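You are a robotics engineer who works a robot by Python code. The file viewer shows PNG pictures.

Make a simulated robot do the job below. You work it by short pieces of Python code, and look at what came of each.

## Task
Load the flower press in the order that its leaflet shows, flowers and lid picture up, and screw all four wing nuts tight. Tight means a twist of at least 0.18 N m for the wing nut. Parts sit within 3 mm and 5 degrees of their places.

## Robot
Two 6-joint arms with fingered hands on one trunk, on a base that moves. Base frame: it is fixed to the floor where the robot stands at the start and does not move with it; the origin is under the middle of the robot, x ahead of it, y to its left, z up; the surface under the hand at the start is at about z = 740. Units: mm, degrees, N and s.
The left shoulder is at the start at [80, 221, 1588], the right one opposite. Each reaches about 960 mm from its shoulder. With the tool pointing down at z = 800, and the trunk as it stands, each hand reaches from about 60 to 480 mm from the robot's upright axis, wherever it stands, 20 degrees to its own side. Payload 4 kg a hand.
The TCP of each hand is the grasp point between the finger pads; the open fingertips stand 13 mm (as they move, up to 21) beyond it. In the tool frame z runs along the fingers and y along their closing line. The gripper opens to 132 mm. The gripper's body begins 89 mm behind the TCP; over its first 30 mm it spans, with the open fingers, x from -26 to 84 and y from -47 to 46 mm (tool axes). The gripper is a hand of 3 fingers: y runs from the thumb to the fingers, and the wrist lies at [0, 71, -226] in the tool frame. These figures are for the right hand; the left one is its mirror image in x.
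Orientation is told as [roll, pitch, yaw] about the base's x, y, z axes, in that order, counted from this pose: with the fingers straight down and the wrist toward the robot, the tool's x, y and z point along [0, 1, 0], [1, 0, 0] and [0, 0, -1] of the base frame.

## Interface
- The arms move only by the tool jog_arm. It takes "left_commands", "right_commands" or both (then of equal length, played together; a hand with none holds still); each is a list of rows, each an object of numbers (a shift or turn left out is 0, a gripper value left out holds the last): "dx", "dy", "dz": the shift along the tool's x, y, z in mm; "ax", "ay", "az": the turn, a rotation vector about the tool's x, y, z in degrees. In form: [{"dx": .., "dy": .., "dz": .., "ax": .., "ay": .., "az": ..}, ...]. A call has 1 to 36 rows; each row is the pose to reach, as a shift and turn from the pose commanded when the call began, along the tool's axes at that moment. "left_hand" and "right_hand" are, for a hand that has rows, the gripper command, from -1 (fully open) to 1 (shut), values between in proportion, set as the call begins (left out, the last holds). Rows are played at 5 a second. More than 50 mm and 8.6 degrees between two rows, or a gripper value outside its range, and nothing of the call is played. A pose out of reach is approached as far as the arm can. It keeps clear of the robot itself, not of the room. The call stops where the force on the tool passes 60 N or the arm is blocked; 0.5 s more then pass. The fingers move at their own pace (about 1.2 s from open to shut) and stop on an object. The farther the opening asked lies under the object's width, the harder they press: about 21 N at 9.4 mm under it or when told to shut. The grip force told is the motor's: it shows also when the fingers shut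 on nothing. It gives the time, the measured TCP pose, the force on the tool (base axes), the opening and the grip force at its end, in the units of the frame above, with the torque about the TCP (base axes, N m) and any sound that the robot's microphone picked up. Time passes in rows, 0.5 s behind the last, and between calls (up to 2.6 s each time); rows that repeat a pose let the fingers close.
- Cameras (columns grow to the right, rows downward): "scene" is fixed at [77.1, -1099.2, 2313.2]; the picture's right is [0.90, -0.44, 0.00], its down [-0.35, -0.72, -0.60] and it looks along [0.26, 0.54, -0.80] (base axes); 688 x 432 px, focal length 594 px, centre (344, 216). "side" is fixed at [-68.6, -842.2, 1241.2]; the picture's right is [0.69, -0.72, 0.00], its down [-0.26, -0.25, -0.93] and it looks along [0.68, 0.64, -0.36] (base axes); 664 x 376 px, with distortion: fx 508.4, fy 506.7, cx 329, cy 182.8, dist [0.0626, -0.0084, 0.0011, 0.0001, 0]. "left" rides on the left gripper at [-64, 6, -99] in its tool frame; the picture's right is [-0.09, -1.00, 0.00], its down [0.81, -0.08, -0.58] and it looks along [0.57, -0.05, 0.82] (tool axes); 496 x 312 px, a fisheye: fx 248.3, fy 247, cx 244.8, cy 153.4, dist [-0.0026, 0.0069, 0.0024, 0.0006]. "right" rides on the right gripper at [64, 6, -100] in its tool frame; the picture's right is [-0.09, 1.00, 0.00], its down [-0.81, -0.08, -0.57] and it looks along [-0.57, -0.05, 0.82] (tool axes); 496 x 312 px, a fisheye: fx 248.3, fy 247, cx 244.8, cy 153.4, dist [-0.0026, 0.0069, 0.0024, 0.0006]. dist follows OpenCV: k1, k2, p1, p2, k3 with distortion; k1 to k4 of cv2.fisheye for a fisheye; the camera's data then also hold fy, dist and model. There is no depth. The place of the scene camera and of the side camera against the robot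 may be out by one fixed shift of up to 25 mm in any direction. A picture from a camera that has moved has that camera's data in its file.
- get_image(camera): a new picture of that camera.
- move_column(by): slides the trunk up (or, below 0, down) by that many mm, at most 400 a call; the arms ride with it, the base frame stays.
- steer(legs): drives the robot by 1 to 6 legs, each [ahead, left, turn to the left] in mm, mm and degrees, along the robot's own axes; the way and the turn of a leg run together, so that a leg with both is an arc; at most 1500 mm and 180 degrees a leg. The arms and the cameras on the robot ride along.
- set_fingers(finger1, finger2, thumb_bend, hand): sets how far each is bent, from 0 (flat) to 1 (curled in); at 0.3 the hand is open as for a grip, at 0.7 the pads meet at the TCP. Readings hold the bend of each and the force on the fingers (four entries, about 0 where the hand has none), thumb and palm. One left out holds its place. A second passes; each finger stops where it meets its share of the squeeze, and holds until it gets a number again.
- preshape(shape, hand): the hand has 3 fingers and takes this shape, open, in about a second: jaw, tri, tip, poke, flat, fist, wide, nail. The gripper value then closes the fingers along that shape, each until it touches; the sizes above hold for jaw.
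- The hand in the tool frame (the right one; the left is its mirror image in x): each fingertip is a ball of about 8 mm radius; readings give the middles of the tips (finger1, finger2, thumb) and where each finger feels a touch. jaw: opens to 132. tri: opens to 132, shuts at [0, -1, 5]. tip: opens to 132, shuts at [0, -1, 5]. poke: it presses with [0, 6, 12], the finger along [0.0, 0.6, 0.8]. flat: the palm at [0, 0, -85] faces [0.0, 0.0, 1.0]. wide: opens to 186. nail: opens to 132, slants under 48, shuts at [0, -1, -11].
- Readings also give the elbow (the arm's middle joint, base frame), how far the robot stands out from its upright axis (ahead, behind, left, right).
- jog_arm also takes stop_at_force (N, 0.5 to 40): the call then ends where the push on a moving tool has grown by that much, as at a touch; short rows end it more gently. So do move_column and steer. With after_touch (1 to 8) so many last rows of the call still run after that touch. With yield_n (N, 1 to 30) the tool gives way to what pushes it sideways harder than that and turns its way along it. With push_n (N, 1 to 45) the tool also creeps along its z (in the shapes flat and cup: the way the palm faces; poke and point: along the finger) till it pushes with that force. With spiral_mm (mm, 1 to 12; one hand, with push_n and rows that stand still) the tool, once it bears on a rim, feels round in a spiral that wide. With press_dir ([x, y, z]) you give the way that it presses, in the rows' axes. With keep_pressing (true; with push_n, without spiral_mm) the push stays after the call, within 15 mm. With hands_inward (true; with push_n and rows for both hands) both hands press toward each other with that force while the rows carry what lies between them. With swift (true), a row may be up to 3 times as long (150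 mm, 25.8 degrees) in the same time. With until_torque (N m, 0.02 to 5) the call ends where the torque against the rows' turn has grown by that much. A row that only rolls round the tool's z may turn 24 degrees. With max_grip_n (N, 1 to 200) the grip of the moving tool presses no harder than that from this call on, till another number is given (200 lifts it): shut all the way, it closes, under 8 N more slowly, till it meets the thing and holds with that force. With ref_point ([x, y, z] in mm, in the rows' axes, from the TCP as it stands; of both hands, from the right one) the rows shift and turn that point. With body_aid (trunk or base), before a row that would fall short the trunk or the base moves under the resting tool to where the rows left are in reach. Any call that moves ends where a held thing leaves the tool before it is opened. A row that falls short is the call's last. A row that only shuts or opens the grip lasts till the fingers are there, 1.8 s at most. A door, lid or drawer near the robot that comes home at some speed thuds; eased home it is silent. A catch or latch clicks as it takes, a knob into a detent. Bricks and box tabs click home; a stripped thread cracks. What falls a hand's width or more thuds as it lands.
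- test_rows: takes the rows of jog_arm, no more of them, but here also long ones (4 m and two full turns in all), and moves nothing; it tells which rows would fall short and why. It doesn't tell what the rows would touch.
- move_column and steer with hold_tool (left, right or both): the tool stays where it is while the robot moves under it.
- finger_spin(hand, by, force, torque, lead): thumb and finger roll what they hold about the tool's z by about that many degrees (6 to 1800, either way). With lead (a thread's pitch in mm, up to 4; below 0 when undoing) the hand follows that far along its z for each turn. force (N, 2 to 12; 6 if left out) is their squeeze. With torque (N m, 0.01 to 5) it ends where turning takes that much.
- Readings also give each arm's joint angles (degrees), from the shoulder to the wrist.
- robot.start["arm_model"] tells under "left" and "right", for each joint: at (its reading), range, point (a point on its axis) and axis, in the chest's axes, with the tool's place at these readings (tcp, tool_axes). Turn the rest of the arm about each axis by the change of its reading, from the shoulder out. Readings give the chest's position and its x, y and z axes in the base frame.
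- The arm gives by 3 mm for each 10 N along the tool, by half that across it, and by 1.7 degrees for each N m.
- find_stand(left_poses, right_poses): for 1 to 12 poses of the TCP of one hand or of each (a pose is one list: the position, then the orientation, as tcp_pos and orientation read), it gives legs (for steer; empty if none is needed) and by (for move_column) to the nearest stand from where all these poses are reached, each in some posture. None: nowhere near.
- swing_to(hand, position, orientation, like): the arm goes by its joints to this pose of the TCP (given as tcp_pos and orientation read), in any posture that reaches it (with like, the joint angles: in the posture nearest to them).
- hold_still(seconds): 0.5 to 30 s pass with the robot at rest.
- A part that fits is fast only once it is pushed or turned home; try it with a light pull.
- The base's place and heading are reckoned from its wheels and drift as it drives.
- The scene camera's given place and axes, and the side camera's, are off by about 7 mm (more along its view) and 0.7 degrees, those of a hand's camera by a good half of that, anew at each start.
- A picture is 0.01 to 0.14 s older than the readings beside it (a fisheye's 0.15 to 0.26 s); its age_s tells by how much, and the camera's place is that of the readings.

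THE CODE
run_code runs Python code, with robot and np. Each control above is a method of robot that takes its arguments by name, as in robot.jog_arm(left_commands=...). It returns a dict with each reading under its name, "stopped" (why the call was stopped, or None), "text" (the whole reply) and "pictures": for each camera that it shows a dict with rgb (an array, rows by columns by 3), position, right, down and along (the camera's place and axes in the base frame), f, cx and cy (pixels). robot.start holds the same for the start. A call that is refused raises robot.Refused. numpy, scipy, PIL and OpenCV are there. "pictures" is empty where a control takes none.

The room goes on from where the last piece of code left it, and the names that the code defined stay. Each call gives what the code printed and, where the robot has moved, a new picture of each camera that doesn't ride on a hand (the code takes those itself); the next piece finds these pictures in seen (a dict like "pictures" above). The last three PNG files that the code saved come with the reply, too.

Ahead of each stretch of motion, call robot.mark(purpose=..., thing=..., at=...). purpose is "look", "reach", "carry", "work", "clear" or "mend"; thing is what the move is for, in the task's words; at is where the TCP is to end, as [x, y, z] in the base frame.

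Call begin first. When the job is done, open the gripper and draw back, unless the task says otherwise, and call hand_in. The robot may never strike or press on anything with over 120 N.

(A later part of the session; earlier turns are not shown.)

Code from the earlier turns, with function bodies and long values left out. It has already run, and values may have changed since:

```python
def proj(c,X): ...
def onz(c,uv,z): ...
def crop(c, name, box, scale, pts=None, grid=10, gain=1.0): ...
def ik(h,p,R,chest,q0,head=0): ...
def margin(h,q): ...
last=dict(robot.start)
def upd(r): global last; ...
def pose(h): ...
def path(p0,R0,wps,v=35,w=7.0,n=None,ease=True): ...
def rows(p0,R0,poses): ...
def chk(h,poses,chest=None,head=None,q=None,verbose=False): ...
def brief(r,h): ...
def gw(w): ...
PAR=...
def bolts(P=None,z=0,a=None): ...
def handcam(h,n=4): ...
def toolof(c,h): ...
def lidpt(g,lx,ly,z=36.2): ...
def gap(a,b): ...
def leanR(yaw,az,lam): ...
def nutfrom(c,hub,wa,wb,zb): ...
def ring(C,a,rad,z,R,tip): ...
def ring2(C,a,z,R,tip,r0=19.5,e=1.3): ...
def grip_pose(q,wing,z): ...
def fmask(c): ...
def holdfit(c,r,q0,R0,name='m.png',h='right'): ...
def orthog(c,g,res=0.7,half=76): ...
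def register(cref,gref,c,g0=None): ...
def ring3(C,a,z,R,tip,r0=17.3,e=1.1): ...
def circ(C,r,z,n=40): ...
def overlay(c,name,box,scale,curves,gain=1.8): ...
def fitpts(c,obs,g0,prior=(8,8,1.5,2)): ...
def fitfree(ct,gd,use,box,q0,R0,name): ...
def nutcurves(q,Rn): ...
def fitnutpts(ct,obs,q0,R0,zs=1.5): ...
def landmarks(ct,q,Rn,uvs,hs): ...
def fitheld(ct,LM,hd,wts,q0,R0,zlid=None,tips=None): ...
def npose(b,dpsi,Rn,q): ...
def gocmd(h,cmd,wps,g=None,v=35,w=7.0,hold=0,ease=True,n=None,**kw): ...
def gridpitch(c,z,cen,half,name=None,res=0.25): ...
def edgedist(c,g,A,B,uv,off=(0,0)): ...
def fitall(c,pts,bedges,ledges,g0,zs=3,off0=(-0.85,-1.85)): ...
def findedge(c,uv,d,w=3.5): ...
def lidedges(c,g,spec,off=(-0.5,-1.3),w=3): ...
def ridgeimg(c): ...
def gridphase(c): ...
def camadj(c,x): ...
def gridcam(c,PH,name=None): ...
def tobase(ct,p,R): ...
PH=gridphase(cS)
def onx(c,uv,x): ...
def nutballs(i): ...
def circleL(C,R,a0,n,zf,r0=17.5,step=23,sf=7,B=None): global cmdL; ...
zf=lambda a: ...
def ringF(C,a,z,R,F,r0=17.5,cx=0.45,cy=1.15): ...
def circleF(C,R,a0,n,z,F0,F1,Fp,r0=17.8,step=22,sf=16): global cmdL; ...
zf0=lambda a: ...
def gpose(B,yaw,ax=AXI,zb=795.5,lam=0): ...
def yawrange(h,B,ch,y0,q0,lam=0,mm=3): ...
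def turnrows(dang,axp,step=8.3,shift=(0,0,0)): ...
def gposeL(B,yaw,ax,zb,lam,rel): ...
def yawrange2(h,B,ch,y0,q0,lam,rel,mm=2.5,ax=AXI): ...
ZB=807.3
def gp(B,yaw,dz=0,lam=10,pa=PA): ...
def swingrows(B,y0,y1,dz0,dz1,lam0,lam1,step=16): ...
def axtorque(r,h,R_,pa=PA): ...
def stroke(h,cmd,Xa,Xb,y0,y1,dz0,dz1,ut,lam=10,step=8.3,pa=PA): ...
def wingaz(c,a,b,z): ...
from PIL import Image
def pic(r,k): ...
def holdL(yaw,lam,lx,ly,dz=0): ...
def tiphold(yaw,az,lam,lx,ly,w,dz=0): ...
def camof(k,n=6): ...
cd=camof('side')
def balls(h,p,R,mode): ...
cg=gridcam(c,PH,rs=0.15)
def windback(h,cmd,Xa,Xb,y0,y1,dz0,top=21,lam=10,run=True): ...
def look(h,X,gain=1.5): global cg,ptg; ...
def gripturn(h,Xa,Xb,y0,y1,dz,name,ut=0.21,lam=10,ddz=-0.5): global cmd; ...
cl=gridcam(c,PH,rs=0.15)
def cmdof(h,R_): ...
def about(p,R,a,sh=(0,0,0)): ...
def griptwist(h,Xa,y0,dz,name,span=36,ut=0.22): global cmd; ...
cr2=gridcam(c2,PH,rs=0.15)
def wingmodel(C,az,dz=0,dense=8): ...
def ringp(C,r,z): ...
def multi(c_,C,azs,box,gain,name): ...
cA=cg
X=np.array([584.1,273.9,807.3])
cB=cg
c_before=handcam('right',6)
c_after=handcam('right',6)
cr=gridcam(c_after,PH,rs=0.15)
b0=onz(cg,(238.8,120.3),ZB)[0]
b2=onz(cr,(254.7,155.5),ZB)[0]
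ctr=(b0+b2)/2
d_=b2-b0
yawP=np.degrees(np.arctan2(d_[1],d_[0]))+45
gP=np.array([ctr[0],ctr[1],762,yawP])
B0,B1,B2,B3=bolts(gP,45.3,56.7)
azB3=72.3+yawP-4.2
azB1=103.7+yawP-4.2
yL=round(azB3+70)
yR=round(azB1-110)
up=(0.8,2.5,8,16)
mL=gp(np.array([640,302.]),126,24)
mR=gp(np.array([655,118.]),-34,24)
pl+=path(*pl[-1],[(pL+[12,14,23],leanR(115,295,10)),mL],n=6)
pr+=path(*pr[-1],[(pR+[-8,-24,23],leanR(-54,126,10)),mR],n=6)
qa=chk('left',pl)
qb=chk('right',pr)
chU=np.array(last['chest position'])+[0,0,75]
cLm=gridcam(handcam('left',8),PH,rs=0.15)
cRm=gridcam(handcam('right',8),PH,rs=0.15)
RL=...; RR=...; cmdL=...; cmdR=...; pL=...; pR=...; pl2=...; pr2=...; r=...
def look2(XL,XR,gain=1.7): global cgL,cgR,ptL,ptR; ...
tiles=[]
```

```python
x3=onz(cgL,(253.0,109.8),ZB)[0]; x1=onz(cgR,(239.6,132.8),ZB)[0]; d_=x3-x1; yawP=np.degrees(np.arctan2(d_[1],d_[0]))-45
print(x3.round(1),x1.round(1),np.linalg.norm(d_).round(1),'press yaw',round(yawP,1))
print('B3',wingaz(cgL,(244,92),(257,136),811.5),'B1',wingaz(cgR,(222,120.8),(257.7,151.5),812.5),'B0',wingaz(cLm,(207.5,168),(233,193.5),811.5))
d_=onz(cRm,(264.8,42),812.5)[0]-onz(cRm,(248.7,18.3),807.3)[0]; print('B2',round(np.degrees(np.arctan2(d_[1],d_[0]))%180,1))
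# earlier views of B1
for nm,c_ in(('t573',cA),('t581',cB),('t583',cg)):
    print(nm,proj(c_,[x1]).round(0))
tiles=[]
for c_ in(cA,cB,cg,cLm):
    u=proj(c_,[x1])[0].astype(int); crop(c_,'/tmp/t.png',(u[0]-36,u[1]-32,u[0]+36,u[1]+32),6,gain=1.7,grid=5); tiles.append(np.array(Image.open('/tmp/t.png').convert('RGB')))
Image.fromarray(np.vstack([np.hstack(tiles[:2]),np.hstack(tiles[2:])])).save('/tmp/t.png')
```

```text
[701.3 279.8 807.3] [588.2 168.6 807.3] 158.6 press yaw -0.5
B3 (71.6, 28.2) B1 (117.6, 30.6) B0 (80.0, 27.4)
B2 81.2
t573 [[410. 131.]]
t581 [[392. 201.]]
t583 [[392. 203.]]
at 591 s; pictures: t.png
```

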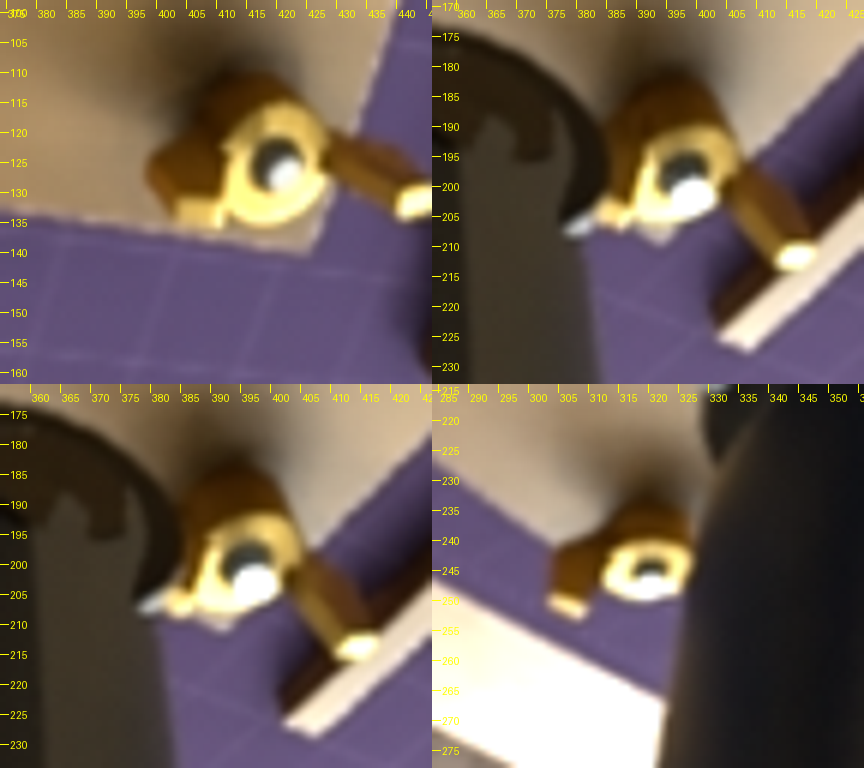

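```python
def fitaz(c_,bolt_uv,box,azs,dzn,name,gain=1.7,sc=7):
    C=onz(c_,bolt_uv,ZB)[0]
    return np.hstack([overlay(c_,name,np.array(box),sc,[(wingmodel(C,a_,dzn),(0,255,255))],gain=gain) for a_ in azs])
for nm,c_,b,w in(('t573',cA,(421.3,127.5),(443.2,132.5)),('t581',cB,(398.3,201.3),(415.5,211.7)),('t583',cg,(396.5,203.5),(414.5,213.8)),('t587',cLm,(320.7,247),(306.5,251))):
    d_=onz(c_,w,812.5)[0]-onz(c_,b,ZB)[0]; print(nm,round(np.degrees(np.arctan2(d_[1],d_[0]))%180,1),np.linalg.norm(d_[:2]).round(1),onz(c_,b,ZB).round(1))
print('t573',wingaz(cA,(405,134.5),(443.2,132.5),812.5),'t581',wingaz(cB,(383.5,204.3),(415.5,211.7),812.5),'t583',wingaz(cg,(382,206),(414.5,213.8),812.5))
for nm,c_ in(('cRm',cRm),('cr',cr),('cr2',cr2),('cgL',cgL),('cgR',cgR),('cLm',cLm)):
    print(nm,proj(c_,[[586,280,807],[588,168,807],[702,167,807],[701,280,807]]).round(0).tolist())
crop(cgL,'/tmp/a.png',(0,0,496,312),2,gain=1.7,grid=50); crop(cgR,'/tmp/b.png',(0,0,496,312),2,gain=1.5,grid=50); crop(cRm,'/tmp/c.png',(0,0,496,312),2,gain=1.5,grid=50)
```

```text
t573 99.8 14.9 [[592.3 161.5 807.3]]
t581 100.7 14.4 [[590.3 164.7 807.3]]
t583 101.9 15.1 [[589.6 165.  807.3]]
t587 133.3 13.1 [[588.2 167.7 807.3]]
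t573 (105.3, 28.8) t581 (104.8, 27.7) t583 (104.6, 28.4)
cRm [[-16.0, 49.0], [111.0, 154.0], [251.0, 18.0], [101.0, -121.0]]
cr [[65.0, 240.0], [199.0, 265.0], [259.0, 157.0], [52.0, 105.0]]
cr2 [[37.0, 218.0], [173.0, 263.0], [254.0, 161.0], [54.0, 72.0]]
cgL [[137.0, 177.0], [220.0, 255.0], [330.0, 225.0], [252.0, 110.0]]
cgR [[173.0, -58.0], [240.0, 133.0], [396.0, 88.0], [379.0, -80.0]]
cLm [[222.0, 177.0], [320.0, 247.0], [435.0, 181.0], [352.0, 64.0]]
at 591 s; pictures: a.png, b.png, c.png
```

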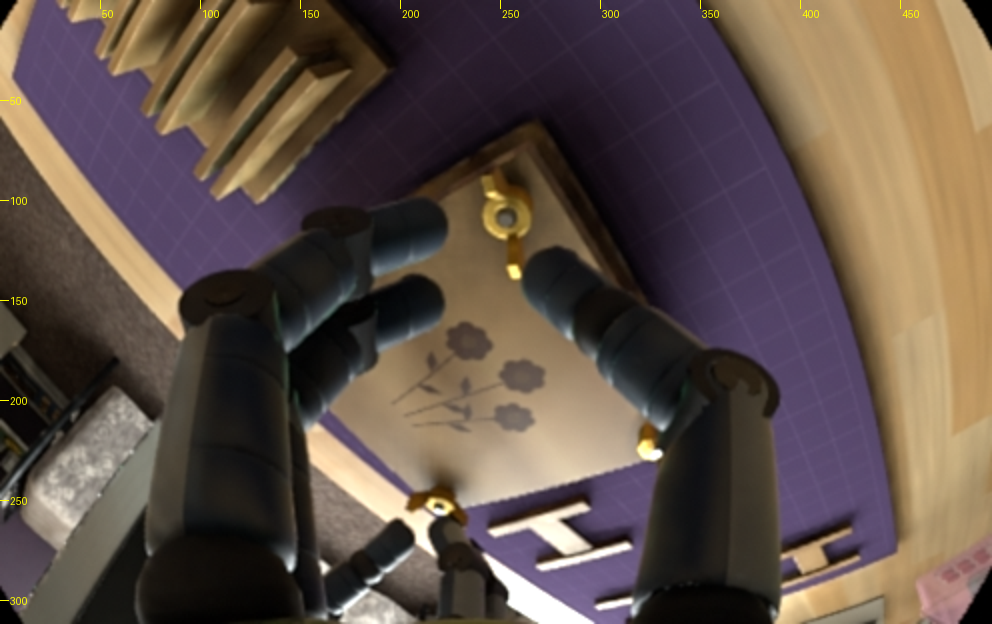

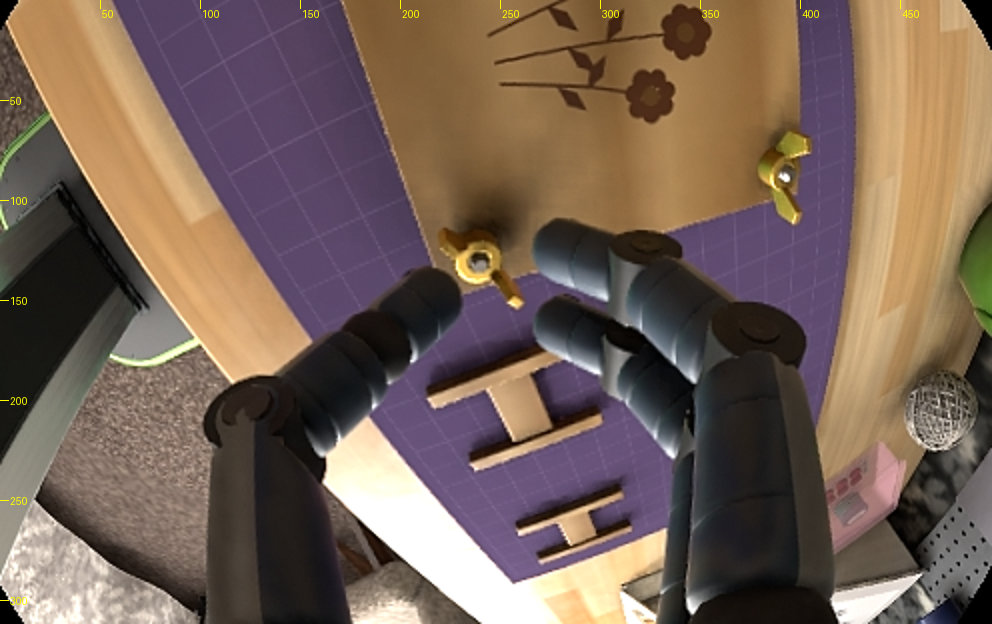

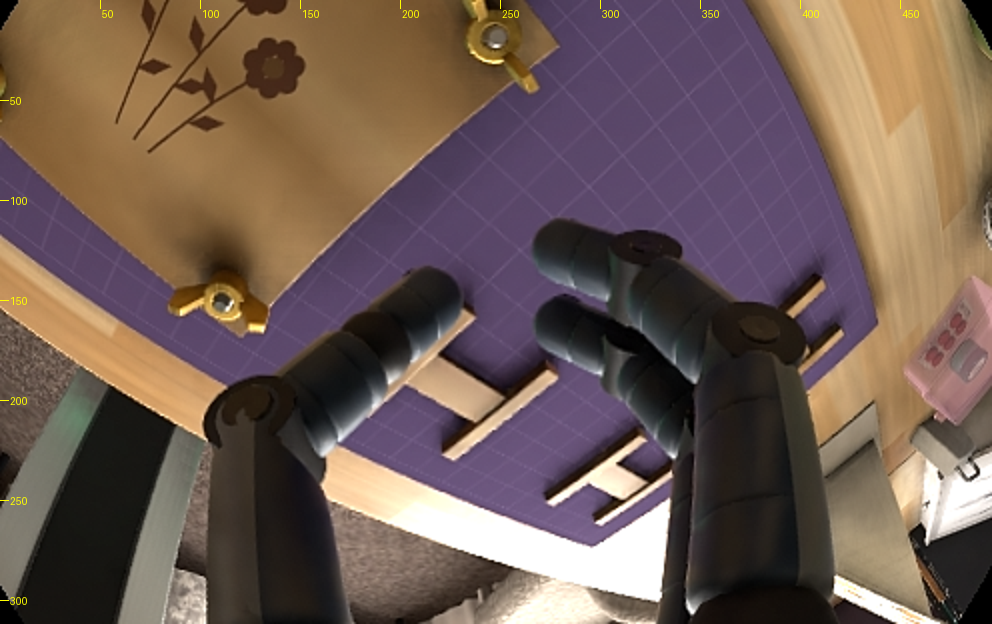

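```python
print([k for k in last if 'sound' in k or 'heard' in k], [last[k] for k in last if 'sound' in k]); print(last['text'][-400:])
print('B1 t587',wingaz(cRm,(87,155),(128,163),812.5))
views=[('B3 cr2',cr2,(693.4,282.6)),('B0 cl',cl,(580.3,269.2)),('B0 cLm',cLm,(587,281)),('B1 cRm',cRm,(588.2,168.6)),('B2 cgR',cgR,(701.5,167.3)),('B1 cA',cA,(592.3,161.5))]
tiles=[]
for nm,c_,xy in views:
    u=proj(c_,[np.r_[xy,803]])[0].astype(int); print(nm,u)
    crop(c_,'/tmp/t.png',(u[0]-20,u[1]-20,u[0]+20,u[1]+20),12,gain=1.25,grid=5); tiles.append(np.array(Image.open('/tmp/t.png').convert('RGB')))
Image.fromarray(np.vstack([np.hstack(tiles[:3]),np.hstack(tiles[3:])])).save('/tmp/t.png')
```

```text
[] []
4.8, -8.3, 1131.8]
left joints allow a turn about the tool's z of: [60.0, -20.0]
right joints allow a turn about the tool's z of: [130.0, -40.0]
trunk travel left (down, up): [-721.0, 119.0]
robot x, y, heading: [85.0, 113.4, 4.6]
stands out: [708.0, 290.0, 304.0, 316.0]
chest position: [83.1, 114.7, 1467.8]
chest axes: [[0.9965, 0.0838, -0.0028], [-0.0838, 0.9965, -0.0003], [0.0028, 0.0006, 1.0]]
B1 t587 (121.1, 27.4)
B3 cr2 [50 81]
B0 cl [163 236]
B0 cLm [222 172]
B1 cRm [112 149]
B2 cgR [391  85]
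B1 cA [418 124]
at 591 s; pictures: t.png
```

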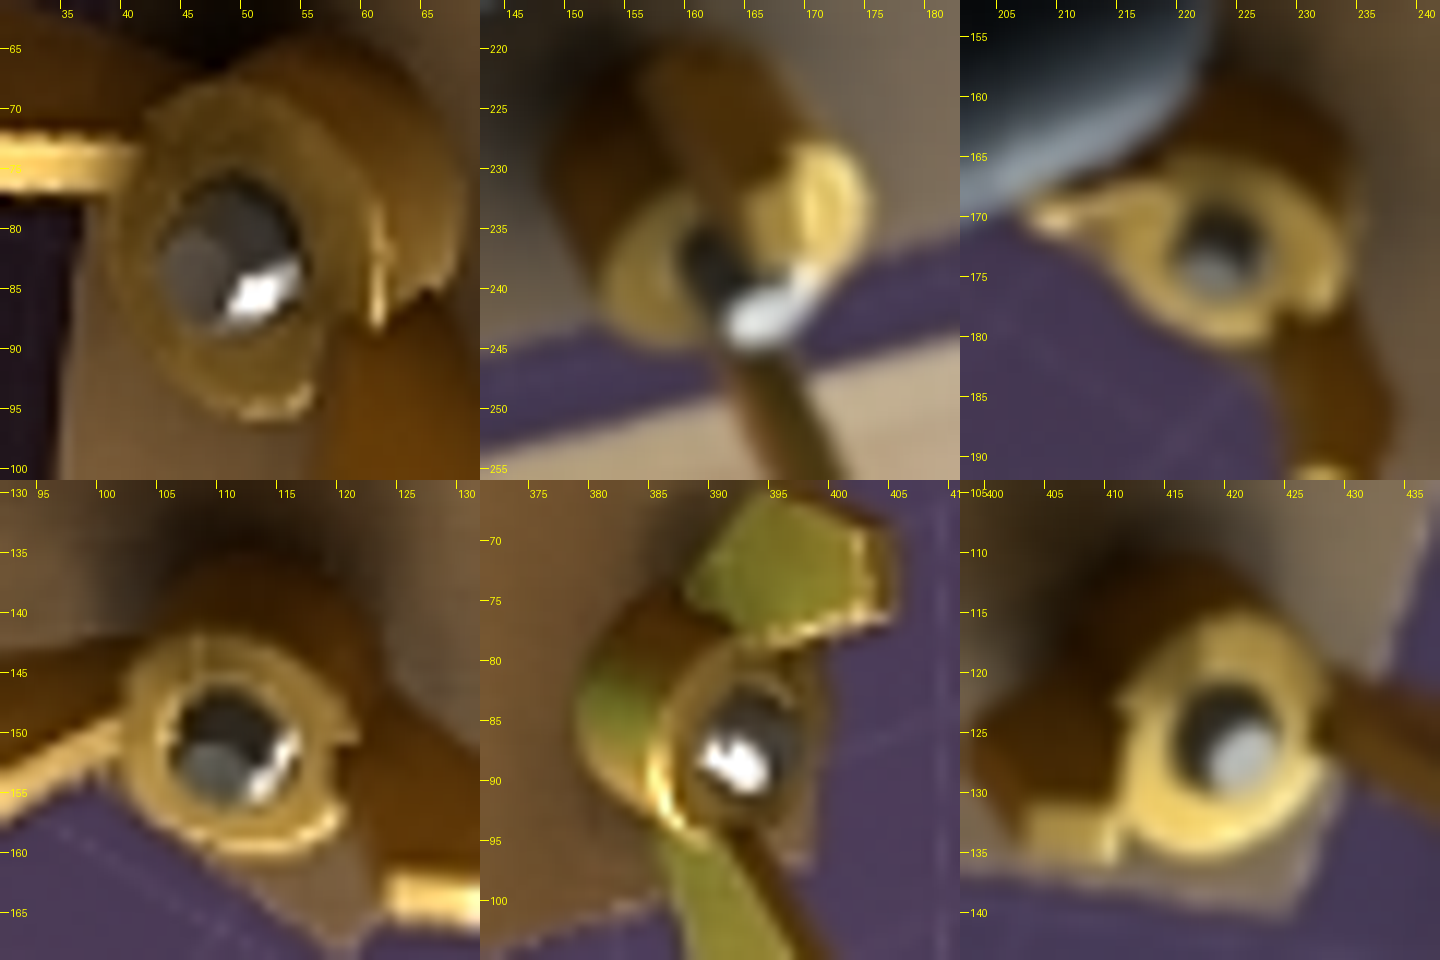

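```python
def prot(c_,b,h):
    P=onz(c_,b,ZB)[0]; zs=np.arange(798,808,0.05); e=[np.linalg.norm(proj(c_,[np.r_[P[:2],z]])[0]-h) for z in zs]; i=int(np.argmin(e)); return round(ZB-zs[i],1),round(e[i],1)
print('B3 t571',prot(cr2,(46.2,83.5),(50.2,81.7)),'B0 t561',prot(cl,(166.3,242.2),(163.6,236.5)),'B0 t587',prot(cLm,(222.8,174.7),(223.4,172.4)))
print('B1 t573',prot(cA,(421.5,127.5),(419.8,125.3)),'B1 t587',prot(cRm,(109.6,153.8),(111.2,151)),'B2 t591',prot(cgR,(394.3,87.8),(392.3,86.8)),'B3 t591',prot(cgL,(253,109.8),(253.5,108.9)),'B1 t591',prot(cgR,(239.6,132.8),(239.2,131.3)))
cd2=camof('side',12)
crop(cd,'/tmp/t.png',(180,140,275,205),7,gain=1.8,grid=5); a=np.array(Image.open('/tmp/t.png').convert('RGB'))
crop(cd2,'/tmp/t.png',(180,140,275,205),7,gain=1.8,grid=5); b=np.array(Image.open('/tmp/t.png').convert('RGB'))
Image.fromarray(np.hstack([a,b])).save('/tmp/t.png')
u=proj(cLm,[x3])[0].astype(int); crop(cLm,'/tmp/a.png',(u[0]-45,u[1]-45,u[0]+35,u[1]+35),11,gain=1.5,grid=5)
```

```text
B3 t571 (np.float64(3.7), np.float64(0.7)) B0 t561 (np.float64(4.5), np.float64(0.5)) B0 t587 (np.float64(2.6), np.float64(0.3))
B1 t573 (np.float64(2.9), np.float64(0.1)) B1 t587 (np.float64(3.4), np.float64(0.2)) B2 t591 (np.float64(2.2), np.float64(0.1)) B3 t591 (np.float64(1.5), np.float64(0.2)) B1 t591 (np.float64(1.9), np.float64(0.1))
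at 591 s; pictures: t.png, a.png
```

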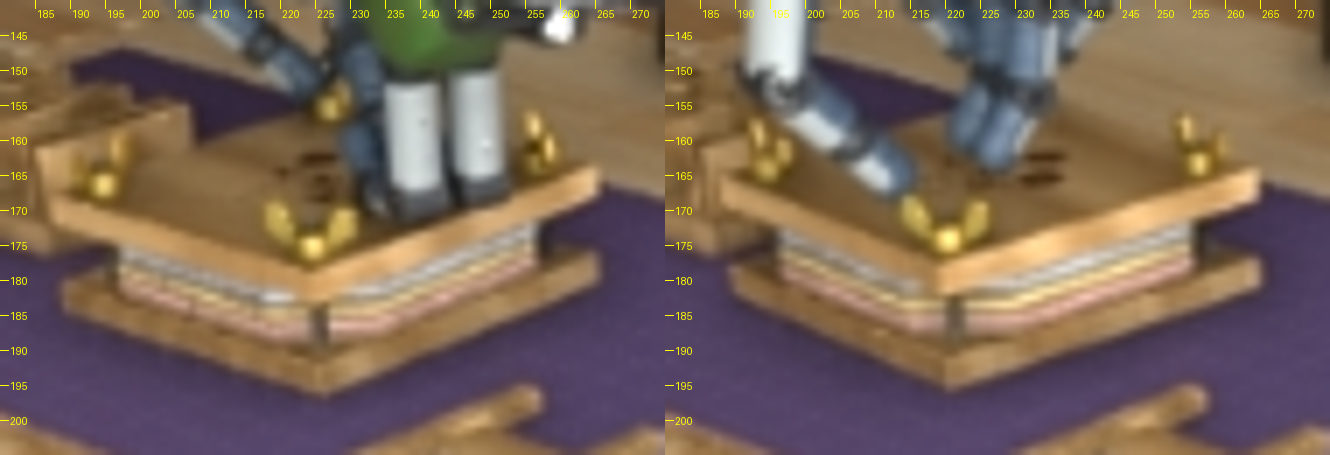

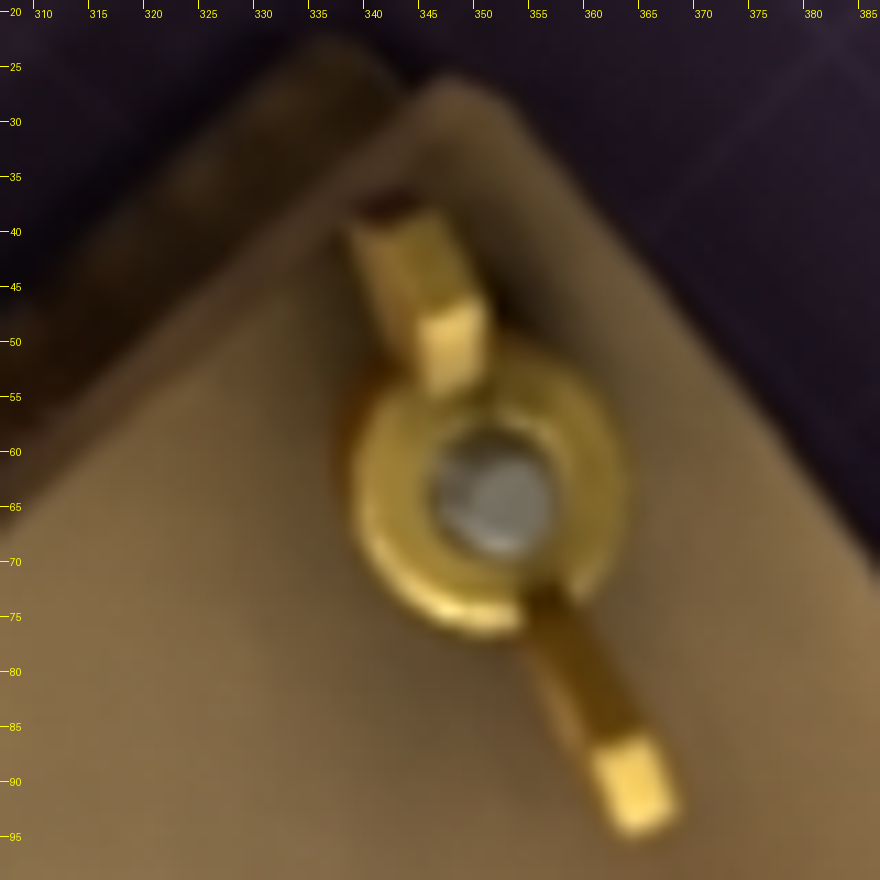

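```python
print('offL',(cmdL[0]-ptL).round(1),'offR',(cmdR[0]-ptR).round(1))
YL=list(range(160,-181,-20)); YR=list(range(60,-141,-20))
print('     ',YR)
bR=[balls('right',*gp(x1,y,2),8) for y in YR]
q=np.array(last['left_joint angles']); chN=np.array(last['chest position'])
for y in YL:
    b=balls('left',*gp(x3,y,2),8); q,e=ik('left',*gp(x3,y,2),chN,q,4.6)
    print(y,[int(gap(b,a)) for a in bR],round(e,1),round(margin('left',q)),round(q[3]))
    if e>1: q=np.array([-12,38,0,30,-15,-100,y],float)
```

```text
offL [-0.7  2.8 -1.5] offR [ 0.   0.  -0.2]
      [60, 40, 20, 0, -20, -40, -60, -80, -100, -120, -140]
160 [-10, -11, -8, -1, 7, 17, 26, 24, 23, 24, 26] 0.0 10 51
140 [0, -1, 1, 8, 17, 28, 20, 24, 33, 34, 35] 0.0 36 50
120 [10, 8, 11, 18, 26, 24, 11, 17, 30, 26, 26] 0.0 45 47
100 [16, 11, 12, 16, 24, 15, 4, 11, 22, 18, 19] 0.0 42 44
80 [14, 10, 10, 15, 23, 8, 0, 9, 16, 13, 13] 0.0 36 39
60 [13, 10, 11, 16, 24, 3, -3, 10, 13, 10, 12] 0.0 29 32
40 [14, 11, 13, 18, 20, 1, 0, 16, 13, 12, 14] 0.0 21 23
20 [17, 14, 16, 22, 21, 5, 6, 19, 18, 17, 19] 3.5 12 14
0 [21, 18, 20, 26, 25, 10, 7, -1, 17, 24, 24] 66.1 12 14
-20 [26, 23, 24, 27, 32, 8, -14, -5, 15, 11, 11] 8.4 0 2
-40 [22, 17, 15, 18, 15, -11, -13, 12, 10, 8, 11] 64.9 11 13
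-60 [13, 7, 5, 8, 5, -8, 8, 21, 18, 19, 24] 1.4 13 15
-80 [2, -3, -4, -2, 4, 13, 24, 33, 30, 30, 30] 0.0 24 26
-100 [-7, -13, -14, -11, -4, 5, 15, 23, 21, 20, 21] 0.0 32 34
-120 [-15, -21, -21, -17, -10, 0, 10, 16, 14, 13, 14] 0.0 38 40
-140 [-21, -25, -24, -20, -11, -1, 8, 11, 10, 10, 11] 0.0 43 45
-160 [-21, -24, -23, -17, -8, 1, 11, 12, 10, 11, 13] 0.0 28 48
-180 [-17, -20, -17, -11, -1, 8, 18, 16, 15, 16, 18] 0.0 1 50
at 591 s; pictures: none, as the robot has not moved
```

```python
XL=x3+np.array([-0.7,1.9,0]); XR=x1+np.array([0.2,0.3,0]); yL=141; yR=7; dzL=0.8; dzR=2.6
pl=path(*cmdL,[gp(XL,yL,18.5),gp(XL,yL,dzL)],n=7); pr=path(*cmdR,[gp(XR,yR,20),gp(XR,yR,dzR)],n=7)
t=robot.test_rows(left_commands=rows(*cmdL,pl),right_commands=rows(*cmdR,pr)); print(t['text'][:120])
if t['text'].startswith('every row'):
    robot.mark(purpose='reach',thing='far-left and near-right wing nuts (second round of tightening)',at=pr[-1][0].round().tolist())
    r=upd(robot.jog_arm(left_commands=rows(*cmdL,pl),right_commands=rows(*cmdR,pr),stop_at_force=6)); brief(r,'left'); brief(r,'right'); cmdL=pl[-1]; cmdR=pr[-1]
    look2(x3,x1); c3a,c1a=cgL,cgR
```

```text
every row is in reach
left fingertips at the last pose, as now bent (base frame): [[691.0, 297.0, 811.0], [677.0, 277.0,
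left t 593.7 stop None pos [698.4, 274.6, 813.3] ori [-0.2, -9.7, 141.2] F [1.0, 0.5, 2.9] T [-0.05, -0.07, 0.0] open 19.7 grip 0.1 ff [0.0, 0.0, 0.0, 0.0, 3.1, 0.0] q [-9.9, 26.7, 0.0, 52.6, 19.8, -54.9, 138.2]
right t 593.7 stop None pos [586.3, 175.1, 814.0] ori [0.1, -10.0, 7.2] F [0.5, 0.3, -0.8] T [0.0, -0.05, 0.0] open 17.3 grip 0.1 ff [0.0, 0.1, 0.0, 0.0, 0.0, 0.1] q [-27.5, 23.3, 0.0, 58.2, 13.0, -108.4, 26.4]
  gridcam [ 0.22 -2.69  0.91  0.31 -0.08 -0.11] 472 mad 0.09
left grid tcp [699.  273.1 813.9]
  gridcam [-0.33 -0.36 -0.63 -0.16 -0.08 -0.  ] 393 mad 0.19
right grid tcp [585.4 174.1 813.8]
at 594 s; pictures: scene, side, a.png, b.png
```

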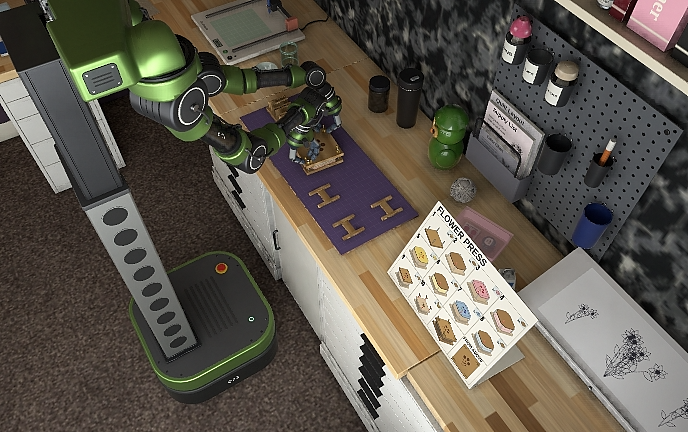

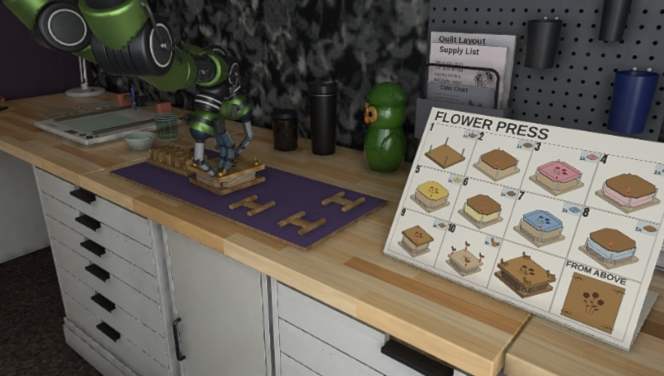

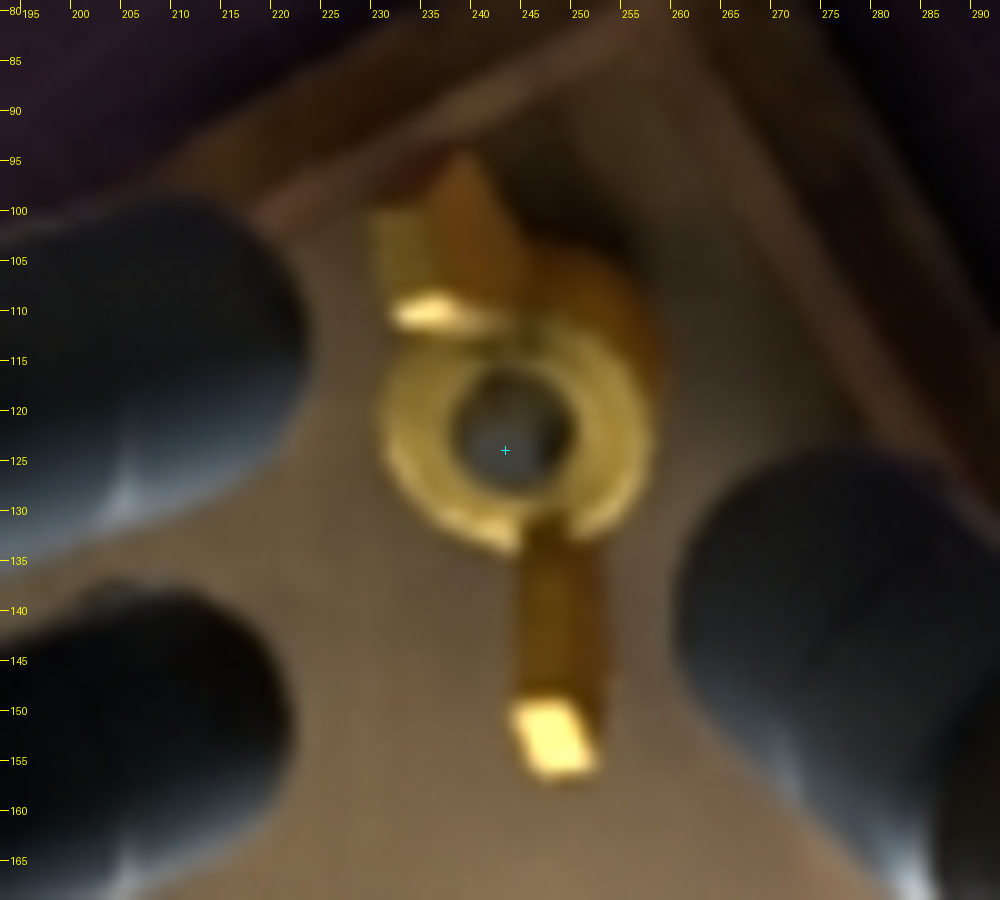

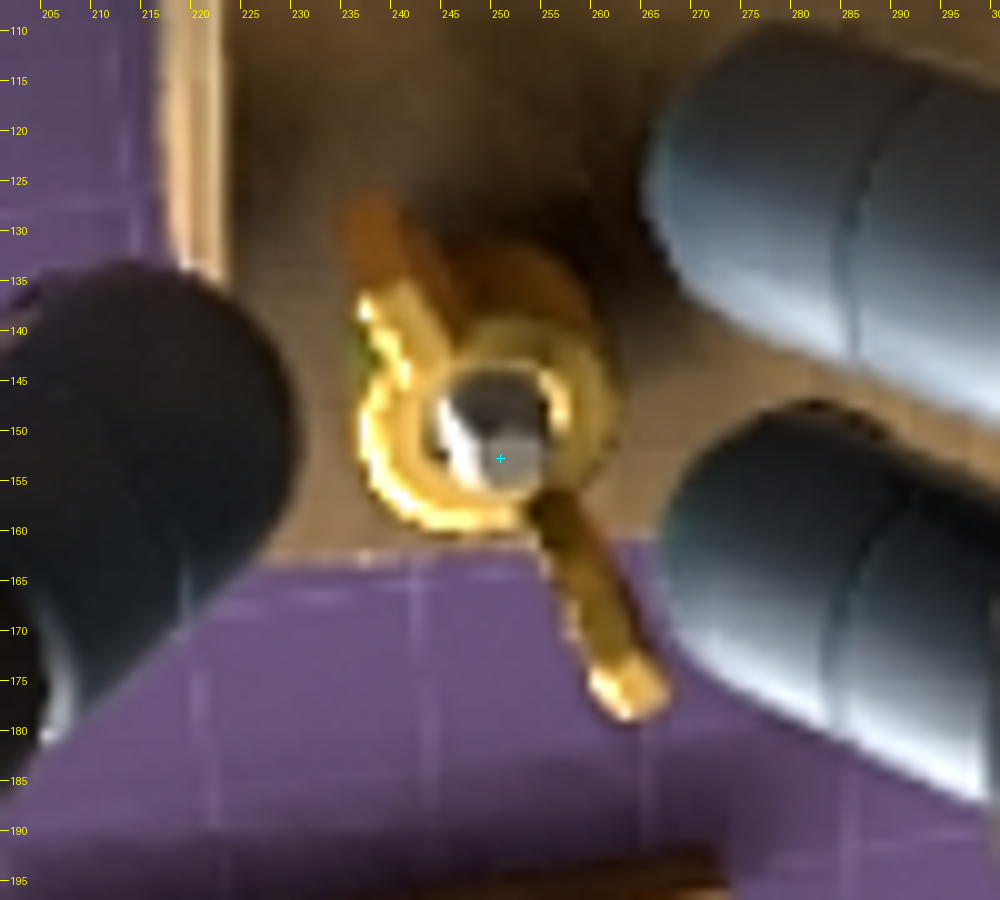

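```python
nL=(cmdL[0]+[0,0,1.3],cmdL[1])
r=upd(robot.jog_arm(left_commands=rows(*cmdL,[nL]*3),right_commands=[{}]*3,left_hand=gw(1),right_hand=gw(1))); cmdL=nL
def both(r):
    for h in('left','right'):
        brief(r,h); print('   axis',round(axtorque(r,h,pose(h)[1]),3),r[h+'_fingertips'],r.get(h+'_touch'))
    print([ (k,v) for k,v in r.items() if 'sound' in k or 'hear' in k])
both(r); look2(x3,x1,2.0)
```

```text
left t 595.0 stop None pos [699.1, 275.7, 813.2] ori [-0.2, -9.8, 141.3] F [3.5, -2.2, -0.2] T [0.0, -0.03, 0.17] open 5.2 grip 20.1 ff [7.9, 1.7, 0.0, 0.0, 12.3, 0.1] q [-9.9, 26.9, 0.0, 52.5, 19.7, -54.9, 138.3]
   axis 0.195 [[-12.0, 11.0, 5.6], [12.6, 1.2, 2.0], [-0.7, -11.3, 2.6]] [[-13.8, 6.1, 5.3], [8.9, -4.7, 1.4], [1.8, -6.0, 5.0]]
right t 595.0 stop None pos [586.0, 174.6, 814.0] ori [0.2, -9.9, 7.1] F [-2.6, 0.9, -0.4] T [-0.07, -0.02, 0.19] open 3.4 grip 21.2 ff [2.9, 9.0, 0.0, 0.1, 14.0, 0.1] q [-27.6, 23.2, 0.0, 58.3, 13.0, -108.6, 26.3]
   axis 0.204 [[12.4, 3.2, 3.1], [-11.4, 14.9, 6.0], [0.3, -8.8, 4.0]] [[8.2, -1.9, 2.3], [-13.8, 9.8, 5.2], [1.8, -4.2, 4.9]]
[]
  gridcam [-0.4  -2.37  1.37  0.32 -0.07 -0.24] 480 mad 0.1
left grid tcp [698.8 274.  814.5]
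  gridcam [-0.07  1.02 -0.35 -0.22 -0.2   0.03] 383 mad 0.18
right grid tcp [585.2 174.4 813.9]
at 595 s; pictures: scene, side, a.png, b.png
```

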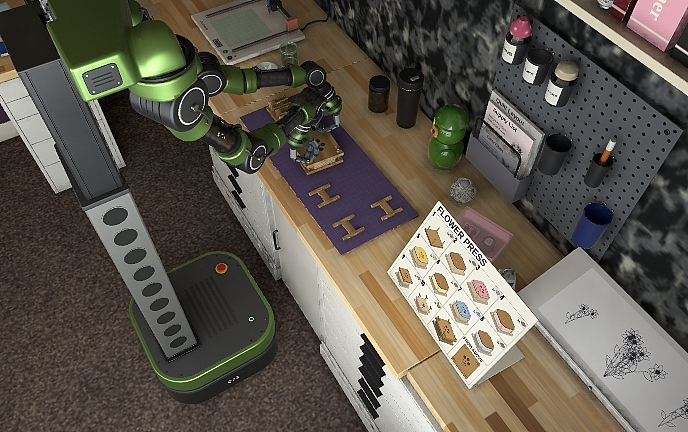

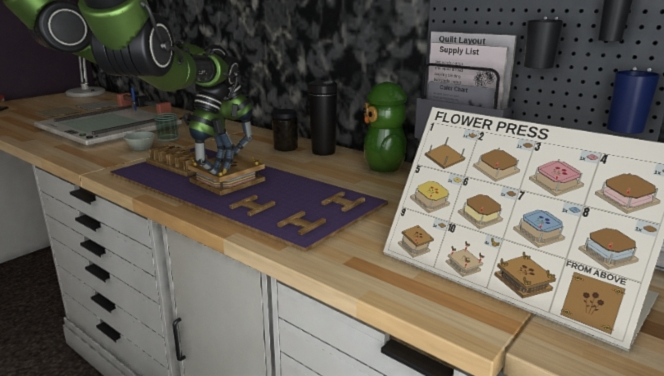

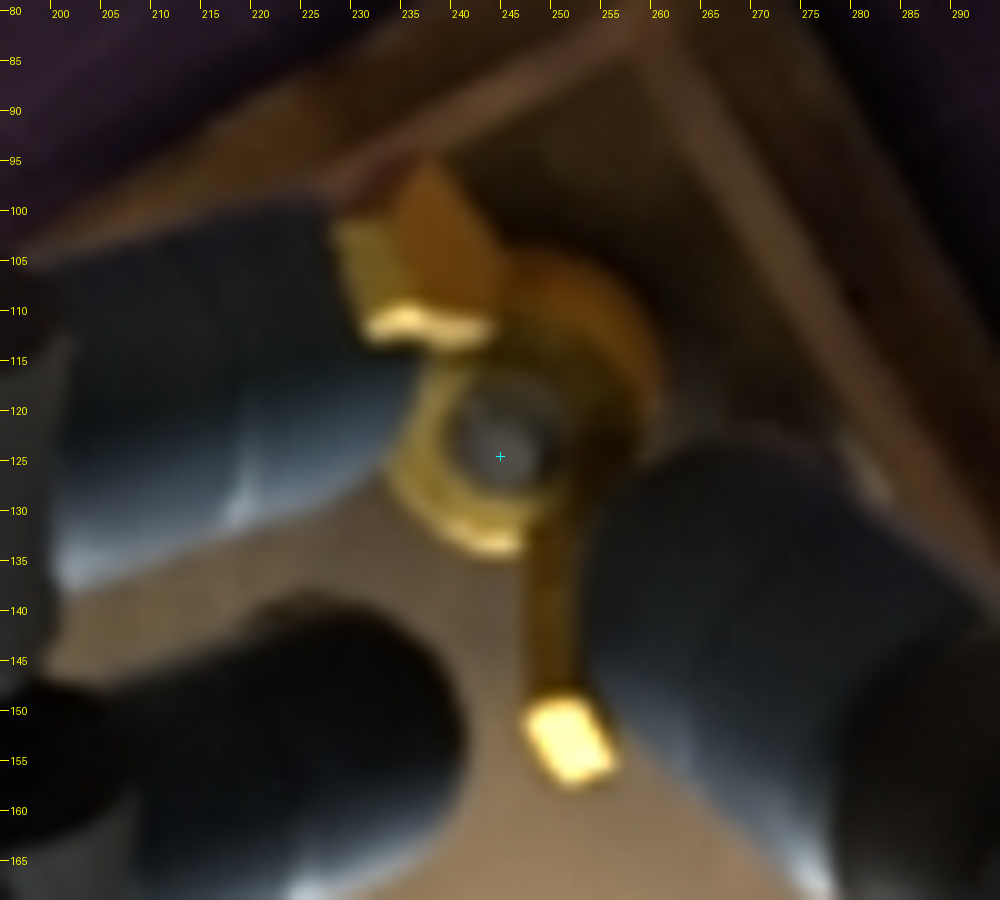

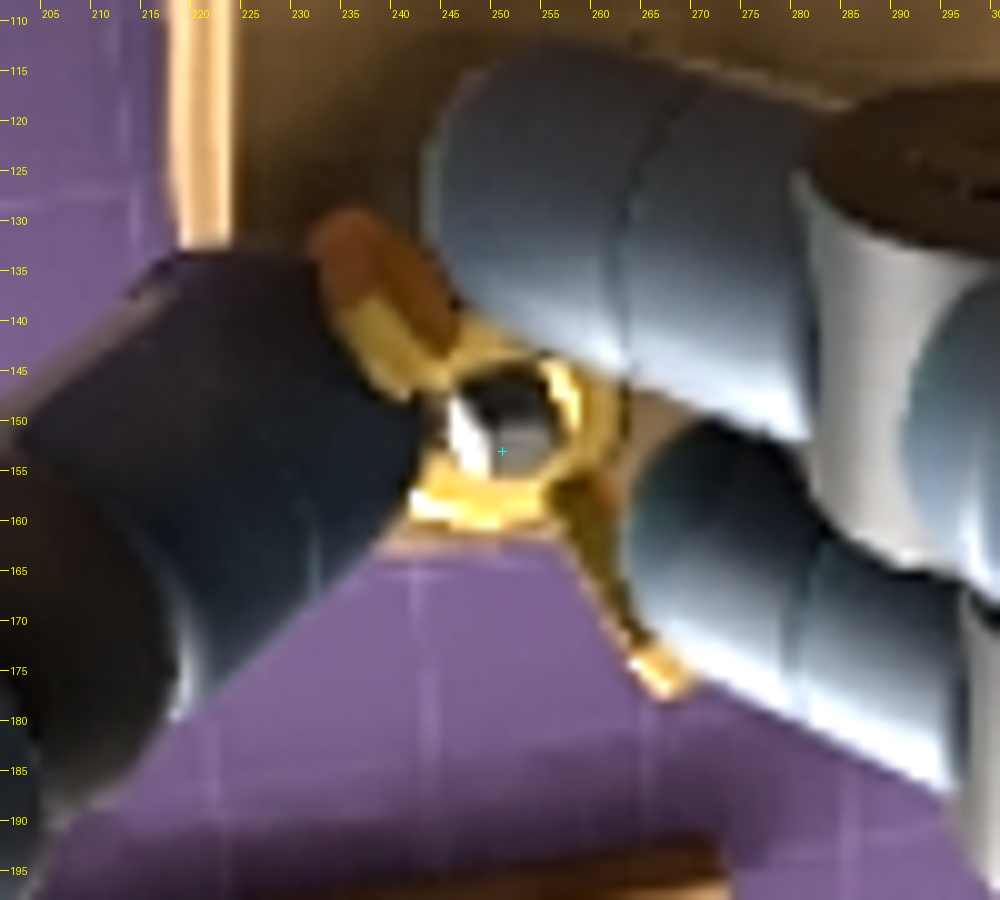

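```python
robot.mark(purpose='work',thing='far-left and near-right wing nuts (screw tight)',at=cmdR[0].round().tolist())
A=(2,4.5,7,8,8,8)
pl=[about(*cmdL,-a) for a in A]; pr=[about(*cmdR,-a) for a in A]
r=upd(robot.jog_arm(left_commands=rows(*cmdL,pl),right_commands=rows(*cmdR,pr))); cmdL=pl[-1]; cmdR=pr[-1]
both(r); look2(x3,x1,2.0)
```

```text
left t 596.4 stop None pos [700.2, 275.3, 813.3] ori [-0.3, -9.7, 134.1] F [5.5, -2.8, 0.5] T [0.01, -0.06, 0.45] open 4.8 grip 20.7 ff [17.3, 2.6, 0.0, 0.0, 26.5, 0.0] q [-9.6, 27.3, 0.0, 51.8, 22.9, -57.2, 129.8]
   axis 0.487 [[-11.6, 12.0, 6.0], [12.4, -0.9, 1.0], [-0.7, -11.3, 2.6]] [[-14.0, 8.1, 6.0], [8.0, -5.5, 0.4], [2.9, -7.6, 4.2]]
right t 596.4 stop None pos [584.5, 175.8, 814.8] ori [-0.3, -9.6, -0.1] F [-5.4, 1.3, 0.8] T [-0.06, 0.02, 0.55] open 3.7 grip 21.0 ff [3.8, 20.9, 0.0, 0.1, 28.2, 0.0] q [-27.4, 23.2, 0.0, 58.3, 16.2, -107.0, 33.7]
   axis 0.581 [[12.2, 1.4, 2.2], [-11.9, 15.8, 5.8], [0.3, -8.8, 4.0]] [[8.0, -3.5, 1.2], [-14.0, 12.2, 6.0], [3.3, -4.7, 4.2]]
[]
  gridcam [-0.23 -2.22  1.52  0.37 -0.12  0.06] 502 mad 0.1
left grid tcp [700.1 273.5 814.4]
  gridcam [-0.15  0.49 -1.34 -0.02 -0.11  0.23] 426 mad 0.19
right grid tcp [584.7 175.6 813.6]
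at 596 s; pictures: scene, side, a.png, b.png
```

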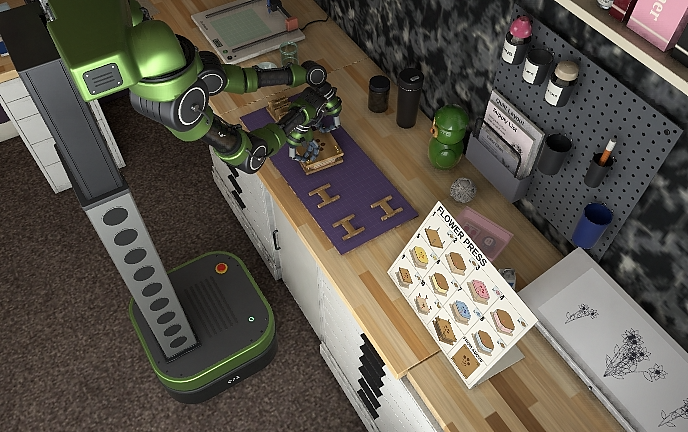

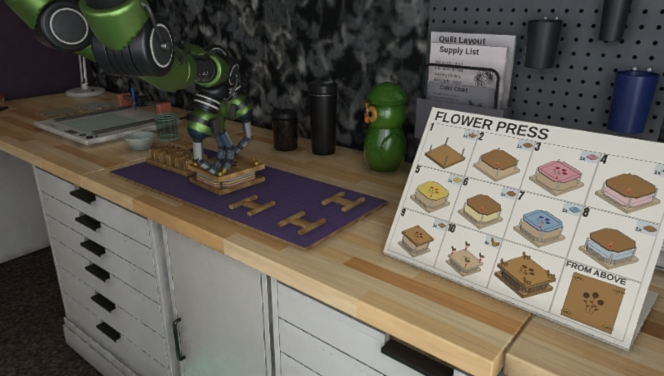

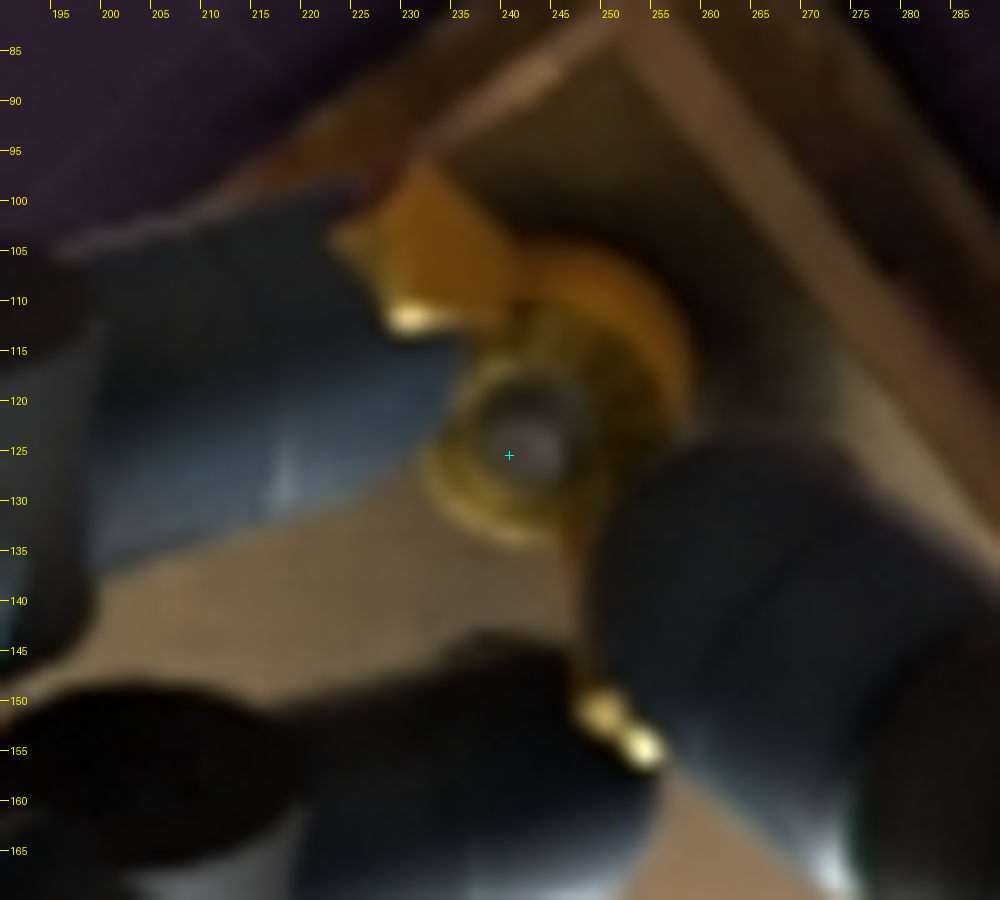

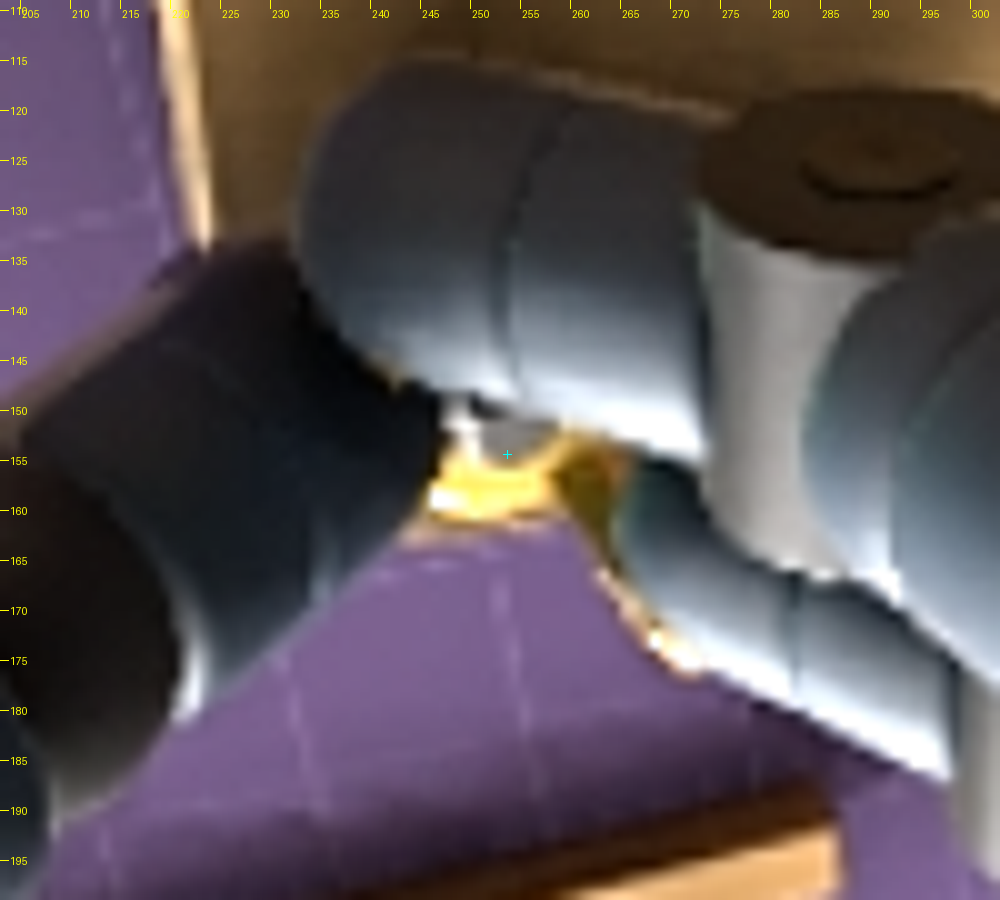

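```python
robot.mark(purpose='clear',thing='far-left and near-right wing nuts (ease the twist, let go)',at=(cmdR[0]+[0,0,22]).round().tolist())
A=(2,5,8,11,13,14)
pl=[about(*cmdL,a) for a in A]; pr=[about(*cmdR,a) for a in A]
r=upd(robot.jog_arm(left_commands=rows(*cmdL,pl),right_commands=rows(*cmdR,pr))); cmdL=pl[-1]; cmdR=pr[-1]
both(r); look2(x3,x1,2.0)
```

```text
left t 598.4 stop None pos [700.1, 275.0, 813.6] ori [-0.2, -9.8, 147.2] F [2.6, 0.3, -0.5] T [-0.02, -0.06, 0.07] open 4.5 grip 20.7 ff [9.0, 6.2, 0.1, 0.0, 17.9, 0.0] q [-10.2, 26.5, 0.0, 53.0, 16.7, -53.1, 145.5]
   axis 0.084 [[-11.9, 8.6, 4.5], [12.2, 1.2, 2.2], [-0.2, -11.4, 3.5]] [[-14.3, 4.2, 5.4], [8.6, -4.3, 1.3], [2.2, -4.3, 4.4]]
right t 598.4 stop None pos [585.8, 175.3, 813.9] ori [0.0, -9.8, 13.1] F [-2.2, -1.3, -0.6] T [0.02, 0.08, 0.11] open 2.7 grip 21.0 ff [6.7, 9.3, 0.0, 0.1, 19.5, 0.0] q [-28.0, 23.6, 0.0, 57.6, 10.3, -109.5, 20.7]
   axis 0.125 [[12.2, 3.1, 3.3], [-11.7, 12.2, 5.0], [-0.3, -8.0, 3.1]] [[9.1, -2.0, 1.6], [-13.9, 7.4, 4.3], [1.9, -3.0, 4.7]]
[]
  gridcam [ 0.55 -2.69  1.25  0.28 -0.13 -0.13] 505 mad 0.11
left grid tcp [699.7 273.7 813.8]
  gridcam [-1.14  0.38 -0.35 -0.09 -0.15  0.09] 386 mad 0.18
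right grid tcp [584.5 175.  813.3]
at 598 s; pictures: scene, side, a.png, b.png
```

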